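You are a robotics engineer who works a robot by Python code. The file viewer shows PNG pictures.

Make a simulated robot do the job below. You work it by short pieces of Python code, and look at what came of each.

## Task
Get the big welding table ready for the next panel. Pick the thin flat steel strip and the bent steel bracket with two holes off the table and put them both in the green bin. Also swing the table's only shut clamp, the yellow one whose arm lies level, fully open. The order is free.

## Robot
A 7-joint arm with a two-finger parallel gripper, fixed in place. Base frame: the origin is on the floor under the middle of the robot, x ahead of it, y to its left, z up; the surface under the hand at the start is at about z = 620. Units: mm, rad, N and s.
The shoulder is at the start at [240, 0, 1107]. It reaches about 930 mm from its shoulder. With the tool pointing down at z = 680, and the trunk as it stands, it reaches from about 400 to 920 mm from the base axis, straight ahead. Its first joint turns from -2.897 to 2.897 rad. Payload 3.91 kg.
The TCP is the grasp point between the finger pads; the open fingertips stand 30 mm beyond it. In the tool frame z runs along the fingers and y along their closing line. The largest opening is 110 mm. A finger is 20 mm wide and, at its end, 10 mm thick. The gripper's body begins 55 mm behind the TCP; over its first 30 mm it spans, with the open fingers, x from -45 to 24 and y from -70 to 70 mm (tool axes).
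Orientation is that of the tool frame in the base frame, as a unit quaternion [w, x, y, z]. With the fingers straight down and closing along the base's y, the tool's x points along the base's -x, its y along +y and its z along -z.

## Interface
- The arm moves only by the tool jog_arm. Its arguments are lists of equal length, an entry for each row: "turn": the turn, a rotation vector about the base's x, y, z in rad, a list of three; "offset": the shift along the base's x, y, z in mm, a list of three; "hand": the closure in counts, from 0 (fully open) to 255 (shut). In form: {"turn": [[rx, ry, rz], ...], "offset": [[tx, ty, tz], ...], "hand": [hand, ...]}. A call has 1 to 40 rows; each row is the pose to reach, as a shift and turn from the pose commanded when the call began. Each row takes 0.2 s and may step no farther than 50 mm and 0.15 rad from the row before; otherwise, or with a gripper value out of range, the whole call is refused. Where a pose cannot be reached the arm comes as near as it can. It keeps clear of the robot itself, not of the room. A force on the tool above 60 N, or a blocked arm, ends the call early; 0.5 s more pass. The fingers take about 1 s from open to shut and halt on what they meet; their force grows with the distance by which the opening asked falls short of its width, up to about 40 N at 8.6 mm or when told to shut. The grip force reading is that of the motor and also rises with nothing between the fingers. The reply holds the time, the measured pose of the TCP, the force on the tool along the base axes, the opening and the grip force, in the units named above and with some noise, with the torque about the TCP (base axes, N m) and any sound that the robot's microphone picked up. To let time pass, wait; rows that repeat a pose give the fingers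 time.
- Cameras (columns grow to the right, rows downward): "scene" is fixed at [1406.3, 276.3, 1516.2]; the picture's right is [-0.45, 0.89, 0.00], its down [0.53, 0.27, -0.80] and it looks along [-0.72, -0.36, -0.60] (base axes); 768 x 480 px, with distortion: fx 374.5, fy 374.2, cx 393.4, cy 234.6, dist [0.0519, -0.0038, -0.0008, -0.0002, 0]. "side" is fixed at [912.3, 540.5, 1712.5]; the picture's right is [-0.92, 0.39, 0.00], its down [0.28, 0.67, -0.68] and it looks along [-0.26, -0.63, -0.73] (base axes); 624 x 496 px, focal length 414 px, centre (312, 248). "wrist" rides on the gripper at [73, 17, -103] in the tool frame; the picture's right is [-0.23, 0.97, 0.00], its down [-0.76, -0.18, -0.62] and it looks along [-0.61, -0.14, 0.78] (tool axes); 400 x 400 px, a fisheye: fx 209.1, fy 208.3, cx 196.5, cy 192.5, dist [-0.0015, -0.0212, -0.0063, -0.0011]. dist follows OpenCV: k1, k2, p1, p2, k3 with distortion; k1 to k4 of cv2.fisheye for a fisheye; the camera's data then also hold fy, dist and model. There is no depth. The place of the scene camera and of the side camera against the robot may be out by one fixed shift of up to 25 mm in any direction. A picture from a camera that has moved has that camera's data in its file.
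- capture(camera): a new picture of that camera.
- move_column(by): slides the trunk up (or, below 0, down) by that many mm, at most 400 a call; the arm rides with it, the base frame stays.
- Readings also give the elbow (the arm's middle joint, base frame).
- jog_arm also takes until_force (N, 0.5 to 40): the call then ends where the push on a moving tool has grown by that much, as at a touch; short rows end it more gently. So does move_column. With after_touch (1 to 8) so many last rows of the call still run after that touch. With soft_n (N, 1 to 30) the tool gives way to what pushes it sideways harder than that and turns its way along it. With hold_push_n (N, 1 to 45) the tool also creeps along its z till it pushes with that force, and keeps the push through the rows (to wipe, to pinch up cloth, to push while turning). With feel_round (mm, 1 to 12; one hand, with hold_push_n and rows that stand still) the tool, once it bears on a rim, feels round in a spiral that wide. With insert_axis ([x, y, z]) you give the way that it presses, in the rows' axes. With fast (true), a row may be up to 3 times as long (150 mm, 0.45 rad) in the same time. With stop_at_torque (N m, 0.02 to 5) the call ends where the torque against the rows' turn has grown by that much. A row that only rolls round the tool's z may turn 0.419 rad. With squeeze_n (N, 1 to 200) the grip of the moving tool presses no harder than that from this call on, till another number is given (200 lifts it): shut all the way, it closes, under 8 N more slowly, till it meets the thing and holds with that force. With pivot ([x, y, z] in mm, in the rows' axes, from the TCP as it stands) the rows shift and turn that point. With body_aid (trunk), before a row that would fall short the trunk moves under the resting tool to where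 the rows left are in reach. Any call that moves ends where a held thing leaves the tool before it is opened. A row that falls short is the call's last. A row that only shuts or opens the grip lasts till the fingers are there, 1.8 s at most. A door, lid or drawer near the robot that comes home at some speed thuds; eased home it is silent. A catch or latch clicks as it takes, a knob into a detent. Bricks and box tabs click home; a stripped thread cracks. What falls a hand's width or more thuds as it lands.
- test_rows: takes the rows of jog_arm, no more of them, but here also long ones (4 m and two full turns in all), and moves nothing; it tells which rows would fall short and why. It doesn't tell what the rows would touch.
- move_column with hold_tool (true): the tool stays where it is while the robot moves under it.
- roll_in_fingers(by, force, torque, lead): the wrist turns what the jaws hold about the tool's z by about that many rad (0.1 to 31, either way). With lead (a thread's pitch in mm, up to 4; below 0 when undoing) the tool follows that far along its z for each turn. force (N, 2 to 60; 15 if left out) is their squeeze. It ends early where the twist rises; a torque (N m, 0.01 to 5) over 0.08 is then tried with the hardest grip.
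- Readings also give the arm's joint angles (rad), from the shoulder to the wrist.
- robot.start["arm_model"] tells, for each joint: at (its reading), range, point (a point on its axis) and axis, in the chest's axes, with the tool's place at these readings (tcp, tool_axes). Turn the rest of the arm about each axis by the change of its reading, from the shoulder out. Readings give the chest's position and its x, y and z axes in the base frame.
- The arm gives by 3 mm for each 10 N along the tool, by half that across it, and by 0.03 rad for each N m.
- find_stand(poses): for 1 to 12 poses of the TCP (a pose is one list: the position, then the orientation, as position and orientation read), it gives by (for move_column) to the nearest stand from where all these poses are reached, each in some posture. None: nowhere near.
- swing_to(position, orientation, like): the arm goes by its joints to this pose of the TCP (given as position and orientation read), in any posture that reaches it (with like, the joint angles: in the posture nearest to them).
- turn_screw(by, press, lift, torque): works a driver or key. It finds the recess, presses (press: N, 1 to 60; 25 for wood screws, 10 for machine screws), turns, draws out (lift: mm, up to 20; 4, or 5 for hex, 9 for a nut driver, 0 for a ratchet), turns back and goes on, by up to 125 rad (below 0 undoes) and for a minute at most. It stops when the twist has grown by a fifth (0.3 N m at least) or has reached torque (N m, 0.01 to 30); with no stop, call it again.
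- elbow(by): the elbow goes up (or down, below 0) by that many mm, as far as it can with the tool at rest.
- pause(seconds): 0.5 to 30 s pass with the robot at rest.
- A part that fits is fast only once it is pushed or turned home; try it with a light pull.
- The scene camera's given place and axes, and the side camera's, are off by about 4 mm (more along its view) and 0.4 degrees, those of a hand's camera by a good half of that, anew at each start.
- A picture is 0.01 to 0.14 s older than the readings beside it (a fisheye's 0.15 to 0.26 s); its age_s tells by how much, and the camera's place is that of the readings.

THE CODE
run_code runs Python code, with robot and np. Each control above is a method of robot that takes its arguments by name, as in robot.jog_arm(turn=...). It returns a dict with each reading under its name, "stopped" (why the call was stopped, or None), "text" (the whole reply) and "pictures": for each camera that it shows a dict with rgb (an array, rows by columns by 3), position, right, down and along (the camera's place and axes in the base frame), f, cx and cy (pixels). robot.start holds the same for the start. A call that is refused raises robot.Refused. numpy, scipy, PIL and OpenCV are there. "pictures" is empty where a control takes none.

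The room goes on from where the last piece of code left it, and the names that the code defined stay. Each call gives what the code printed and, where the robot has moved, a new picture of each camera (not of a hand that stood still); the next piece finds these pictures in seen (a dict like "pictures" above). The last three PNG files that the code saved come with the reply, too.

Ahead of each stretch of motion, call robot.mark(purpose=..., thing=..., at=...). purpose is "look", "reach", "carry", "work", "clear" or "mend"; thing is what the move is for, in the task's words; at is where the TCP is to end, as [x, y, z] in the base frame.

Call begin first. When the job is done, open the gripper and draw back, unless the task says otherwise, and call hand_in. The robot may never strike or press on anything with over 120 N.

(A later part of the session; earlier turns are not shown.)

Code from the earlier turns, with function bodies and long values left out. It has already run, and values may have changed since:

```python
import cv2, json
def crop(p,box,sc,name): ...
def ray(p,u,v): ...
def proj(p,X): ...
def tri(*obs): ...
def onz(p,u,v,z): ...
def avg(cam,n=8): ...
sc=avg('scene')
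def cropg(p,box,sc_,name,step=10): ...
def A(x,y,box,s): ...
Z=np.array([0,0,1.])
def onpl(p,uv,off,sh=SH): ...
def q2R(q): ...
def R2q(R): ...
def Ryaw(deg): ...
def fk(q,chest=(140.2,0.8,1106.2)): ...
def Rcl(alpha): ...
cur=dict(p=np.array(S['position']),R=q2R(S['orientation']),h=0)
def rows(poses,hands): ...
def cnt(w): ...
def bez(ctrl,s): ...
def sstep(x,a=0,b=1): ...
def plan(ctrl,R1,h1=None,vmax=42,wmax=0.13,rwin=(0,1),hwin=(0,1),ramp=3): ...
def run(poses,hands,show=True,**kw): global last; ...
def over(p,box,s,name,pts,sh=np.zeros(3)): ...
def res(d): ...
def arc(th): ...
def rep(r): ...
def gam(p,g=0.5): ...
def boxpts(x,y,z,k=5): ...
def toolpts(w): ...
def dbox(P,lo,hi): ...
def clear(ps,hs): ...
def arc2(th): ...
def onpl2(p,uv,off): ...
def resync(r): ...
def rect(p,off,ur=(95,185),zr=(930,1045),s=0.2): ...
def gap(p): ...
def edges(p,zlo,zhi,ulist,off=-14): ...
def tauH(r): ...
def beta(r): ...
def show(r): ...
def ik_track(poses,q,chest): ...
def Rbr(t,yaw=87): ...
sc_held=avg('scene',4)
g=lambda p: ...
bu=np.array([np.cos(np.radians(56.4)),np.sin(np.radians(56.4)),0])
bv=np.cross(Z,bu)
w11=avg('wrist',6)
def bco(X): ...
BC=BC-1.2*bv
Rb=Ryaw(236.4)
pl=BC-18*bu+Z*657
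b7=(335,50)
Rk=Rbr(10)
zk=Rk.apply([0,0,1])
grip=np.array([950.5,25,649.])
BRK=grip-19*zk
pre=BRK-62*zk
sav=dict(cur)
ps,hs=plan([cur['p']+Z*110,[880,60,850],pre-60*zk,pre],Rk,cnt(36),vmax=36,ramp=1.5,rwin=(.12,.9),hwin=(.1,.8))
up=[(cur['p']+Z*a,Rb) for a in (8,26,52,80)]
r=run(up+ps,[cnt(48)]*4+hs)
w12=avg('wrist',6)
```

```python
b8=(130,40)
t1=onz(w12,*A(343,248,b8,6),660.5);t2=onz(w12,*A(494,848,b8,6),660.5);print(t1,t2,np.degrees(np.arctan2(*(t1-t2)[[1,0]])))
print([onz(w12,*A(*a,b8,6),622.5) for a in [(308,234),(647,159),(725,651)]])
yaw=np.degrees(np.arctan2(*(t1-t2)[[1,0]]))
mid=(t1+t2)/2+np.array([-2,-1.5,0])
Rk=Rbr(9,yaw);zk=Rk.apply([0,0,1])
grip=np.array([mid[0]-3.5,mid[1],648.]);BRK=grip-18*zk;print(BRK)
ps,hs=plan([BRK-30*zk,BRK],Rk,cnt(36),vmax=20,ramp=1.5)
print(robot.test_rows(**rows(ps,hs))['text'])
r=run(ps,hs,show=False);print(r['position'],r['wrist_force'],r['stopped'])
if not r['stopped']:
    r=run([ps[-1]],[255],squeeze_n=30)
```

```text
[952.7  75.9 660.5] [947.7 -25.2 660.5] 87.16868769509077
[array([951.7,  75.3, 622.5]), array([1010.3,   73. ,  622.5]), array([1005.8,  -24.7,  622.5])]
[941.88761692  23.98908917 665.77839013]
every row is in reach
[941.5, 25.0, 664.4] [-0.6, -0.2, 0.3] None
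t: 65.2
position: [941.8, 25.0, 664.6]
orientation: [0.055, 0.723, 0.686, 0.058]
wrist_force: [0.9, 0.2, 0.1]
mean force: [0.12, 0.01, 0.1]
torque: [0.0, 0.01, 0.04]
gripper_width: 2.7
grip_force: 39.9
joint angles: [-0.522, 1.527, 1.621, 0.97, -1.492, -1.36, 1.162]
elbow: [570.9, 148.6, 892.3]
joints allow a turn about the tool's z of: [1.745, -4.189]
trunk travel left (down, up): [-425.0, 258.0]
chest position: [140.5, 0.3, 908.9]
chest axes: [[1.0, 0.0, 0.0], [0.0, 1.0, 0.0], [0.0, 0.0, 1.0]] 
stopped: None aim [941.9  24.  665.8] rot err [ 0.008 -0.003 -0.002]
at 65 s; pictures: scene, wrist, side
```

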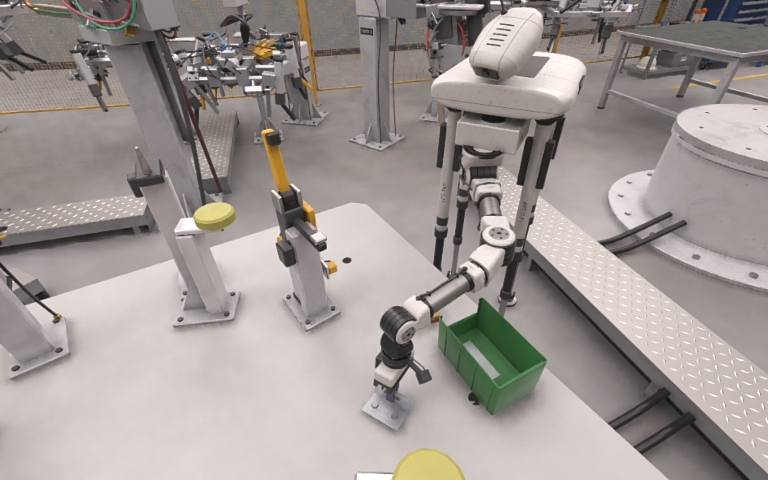

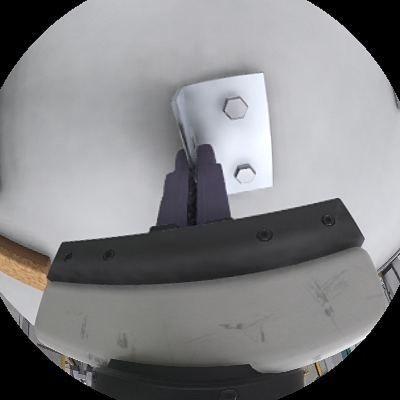

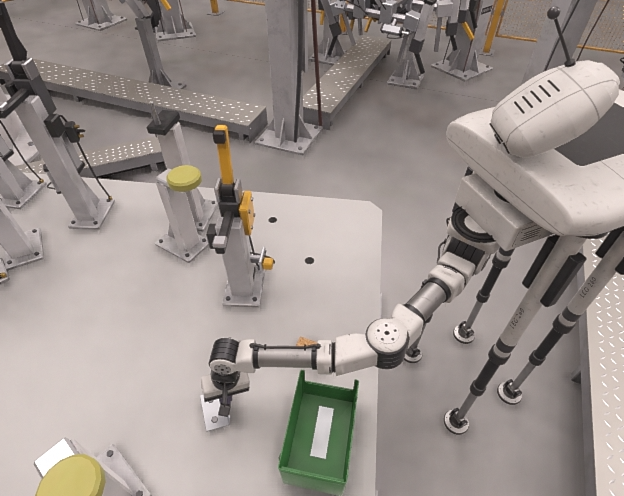

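```python
pl2=BC-8*bu+1.0*bv+Z*672
tgt=pl2+Z*130
robot.mark(purpose='carry',thing='the bent steel bracket into the green bin',at=pl2.round(1).tolist())
ps,hs=plan([cur['p']+np.array([-15,0,170]),[850,95,875],tgt+Z*55,tgt],Rb,255,vmax=32,ramp=3,rwin=(.15,.85))
for p,R in ps: print(p.round(),bco(p))
t=robot.test_rows(**rows(ps+[(pl2,Rb)],hs+[255]))['text'];print(t)
if t.startswith('every'):
    r=run(ps,hs)
    w13=avg('wrist',6);cropg(w13,(60,0,340,240),4,'a.png')
```

```text
[941.  24. 675.] [ -36.5 -259. ]
[939.  25. 693.] [ -37.2 -256.8]
[934.  27. 719.] [ -37.9 -251.5]
[926.  32. 749.] [ -38.1 -241.7]
[914.  41. 777.] [ -37.3 -227.2]
[899.  53. 801.] [ -35.6 -207.7]
[880.  69. 821.] [ -32.9 -183.5]
[859.  87. 836.] [ -29.5 -155.8]
[836. 107. 844.] [ -25.5 -125.9]
[813. 128. 848.] [-21.3 -94.9]
[789. 148. 846.] [-17.  -63.8]
[766. 169. 839.] [-12.8 -33.7]
[749. 184. 825.] [ -9.6 -10.6]
[741. 191. 811.] [-8.2 -0.5]
[740. 192. 802.] [-8.  1.]
every row is in reach
t: 68.6
position: [739.8, 190.5, 801.2]
orientation: [0.003, 0.882, 0.472, 0.003]
wrist_force: [-0.7, -0.3, -2.8]
torque: [0.04, 0.04, -0.02]
gripper_width: 2.7
grip_force: 40.2
joint angles: [-1.194, 1.676, 1.422, 1.642, -1.686, -1.703, 1.695]
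elbow: [406.9, 320.6, 950.0]
joints allow a turn about the tool's z of: [1.222, -4.712]
trunk travel left (down, up): [-425.0, 258.0]
chest position: [140.6, 0.3, 909.2]
chest axes: [[1.0, 0.0, -0.0002], [0.0, 1.0, -0.0001], [0.0002, 0.0001, 1.0]] 
stopped: None aim [740.2 191.7 802. ] rot err [-0.002 -0.008 -0.002]
at 69 s; pictures: scene, wrist, side, a.png
```

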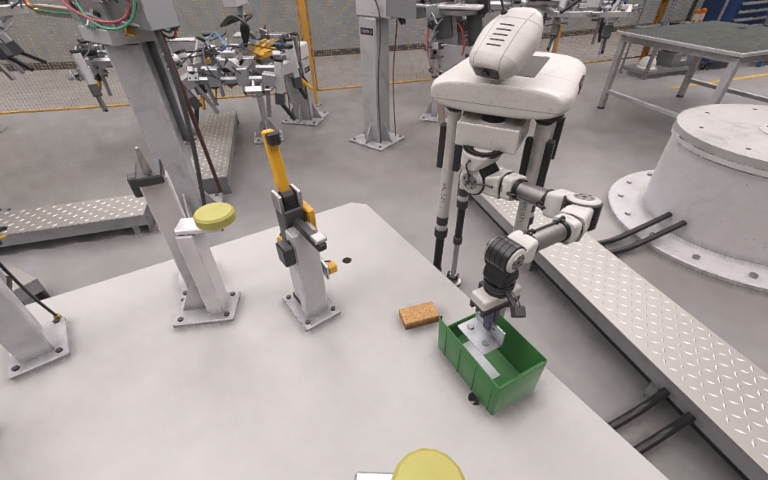

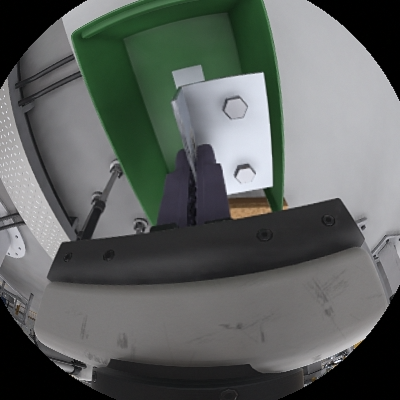

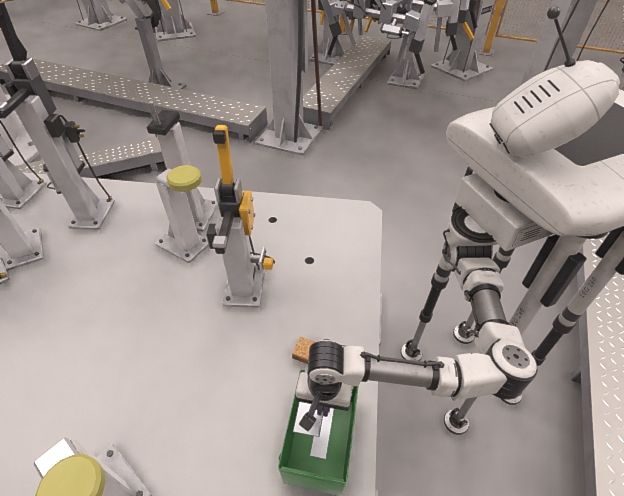

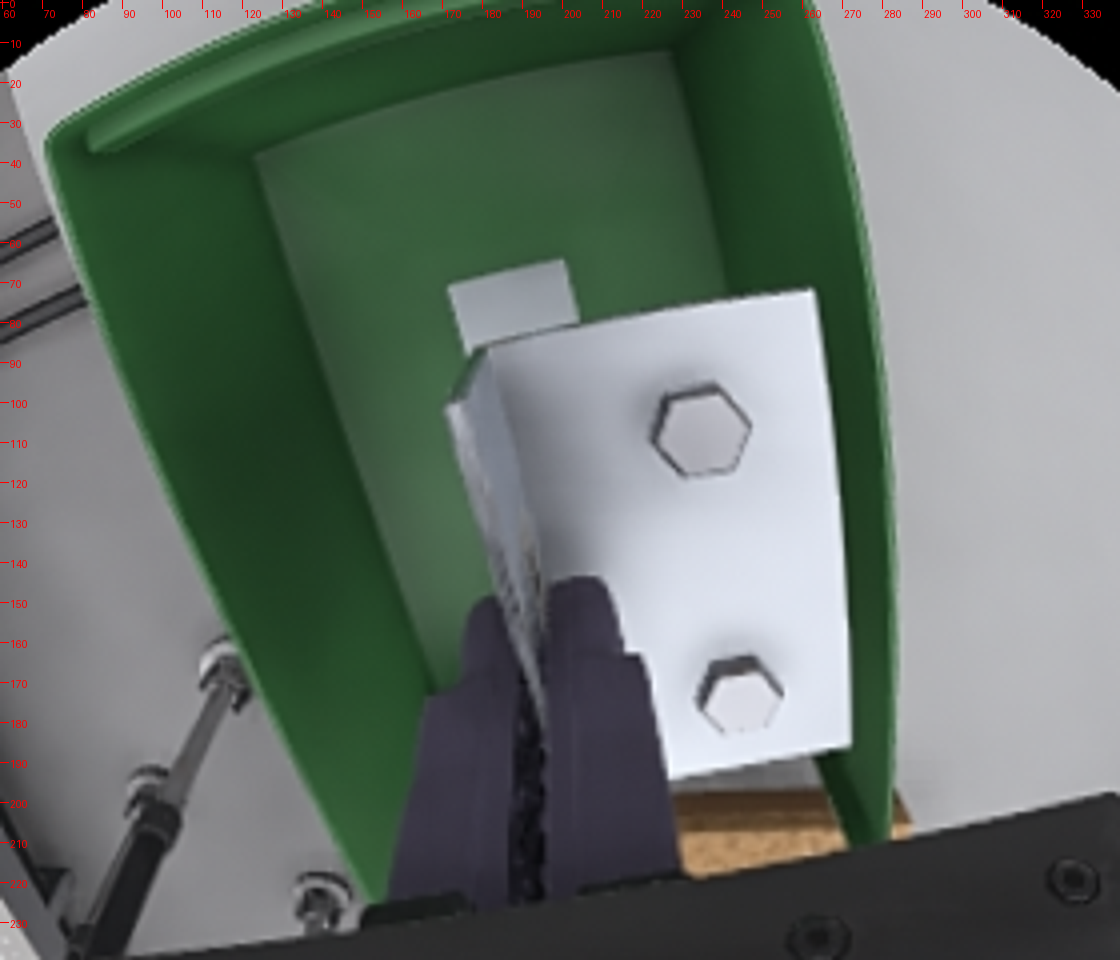

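```python
pl2=pl2+1.0*bv
ps,hs=plan([pl2+Z*100,pl2],Rb,255,vmax=24,ramp=3)
r=run(ps,hs)
if not r['stopped'] and np.linalg.norm(r['wrist_force'])<10:
    end=pl2+Z*215
    robot.mark(purpose='clear',thing='the bent steel bracket',at=end.round(1).tolist())
    r=run([ps[-1]],[cnt(36)],show=False);print(r['gripper_width'],r['wrist_force'])
    ps,hs=plan([end],Rb,0,vmax=36,ramp=2,hwin=(.45,1))
    r=run(ps,hs)
```

```text
t: 70.6
position: [736.4, 192.7, 672.4]
orientation: [0.003, 0.882, 0.472, 0.003]
wrist_force: [0.4, 0.3, -2.2]
torque: [0.03, 0.02, -0.03]
gripper_width: 2.7
grip_force: 40.1
joint angles: [-1.215, 1.518, 1.607, 1.681, -1.511, -1.532, 1.691]
elbow: [395.9, 324.4, 889.1]
joints allow a turn about the tool's z of: [1.222, -4.712]
trunk travel left (down, up): [-425.0, 258.0]
chest position: [139.9, 0.2, 910.6]
chest axes: [[1.0, 0.0, -0.0002], [0.0, 1.0, 0.0], [0.0002, 0.0, 1.0]] 
stopped: None aim [739.4 192.3 672. ] rot err [-0.002 -0.008 -0.002]
35.6 [0.1, -0.3, -0.7]
t: 73.6
position: [738.3, 194.0, 887.6]
orientation: [0.003, 0.882, 0.471, 0.002]
wrist_force: [0.5, 0.6, 0.2]
torque: [0.03, 0.02, -0.02]
gripper_width: 109.6
grip_force: 0.1
joint angles: [-1.171, 1.796, 1.326, 1.548, -1.798, -1.808, 1.726]
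elbow: [406.1, 307.7, 999.3]
joints allow a turn about the tool's z of: [1.222, -3.84]
trunk travel left (down, up): [-425.0, 258.0]
chest position: [139.8, 0.2, 911.0]
chest axes: [[1.0, 0.0, -0.0001], [0.0, 1.0, 0.0], [0.0001, 0.0, 1.0]] 
stopped: None aim [739.4 192.3 887. ] rot err [-0.003 -0.006 -0.003]
at 74 s; pictures: scene, wrist, side
```

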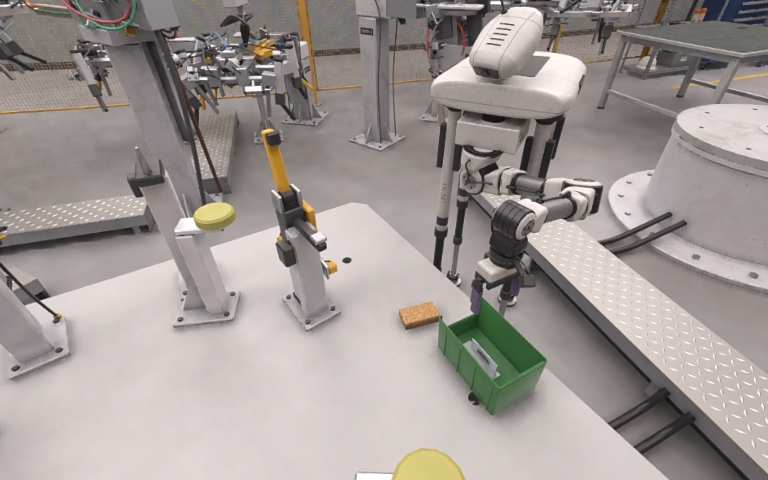

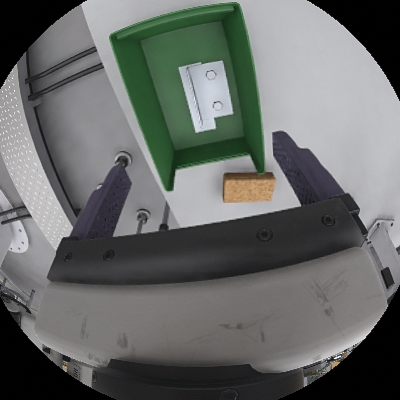

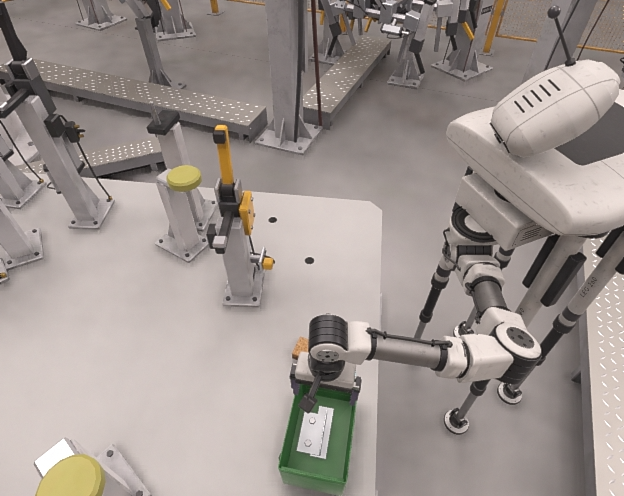

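```python
sf=avg('scene',6)
def sh(a,b,box):
    g=lambda p:cv2.cvtColor(p['rgb'][box[1]:box[3],box[0]:box[2]],cv2.COLOR_RGB2GRAY).astype(np.float32)
    return np.round(cv2.phaseCorrelate(g(a),g(b))[0],2)
print('clamp',sh(sc_held,sf,(255,124,285,142)),'cork',sh(sc,sf,(396,296,436,336)),'bin',sh(sc,sf,(505,345,555,415)))
cropg(sf,(240,110,580,450),3,'a.png',50)
```

```text
clamp [-0.04  0.09] cork [-0.   -0.04] bin [ 0.01 -0.02]
at 74 s; pictures: a.png
```

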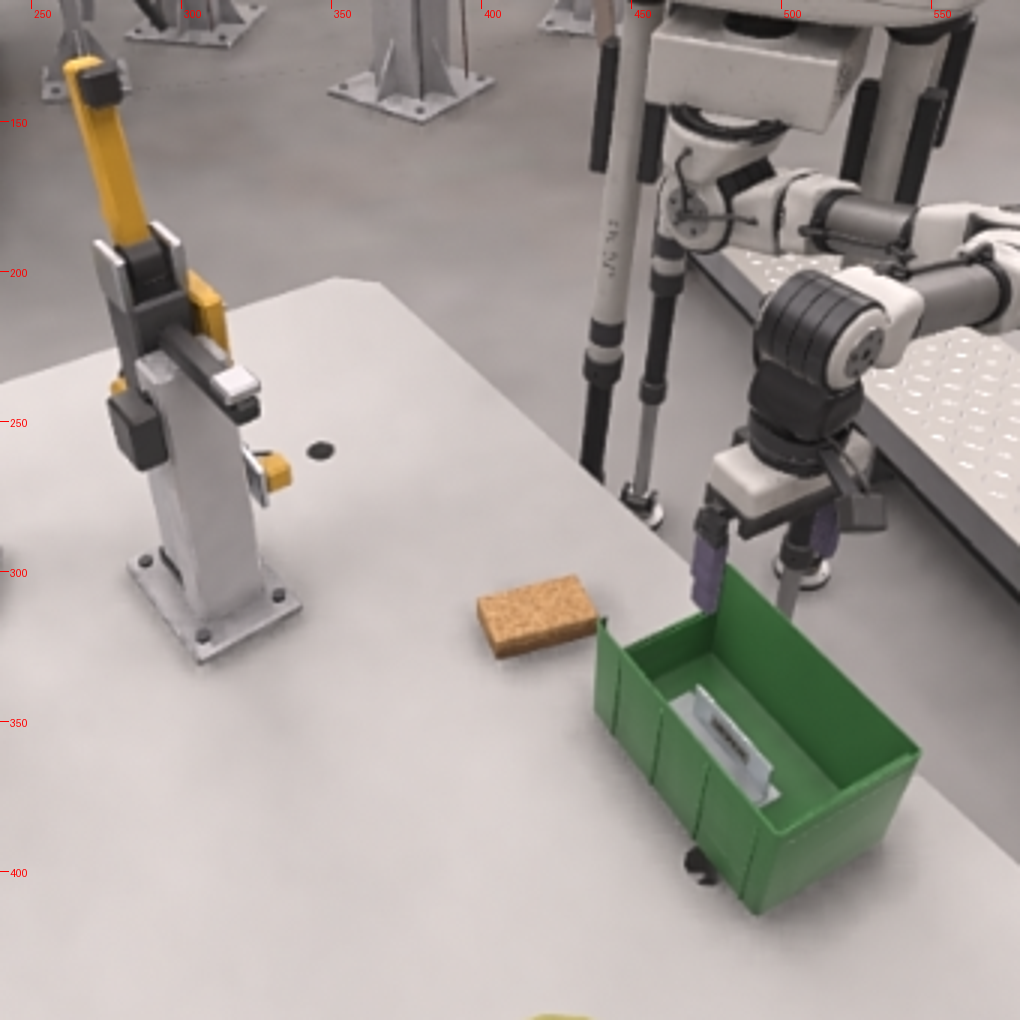

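Request:
hand_in()

```text
Handed in.
```

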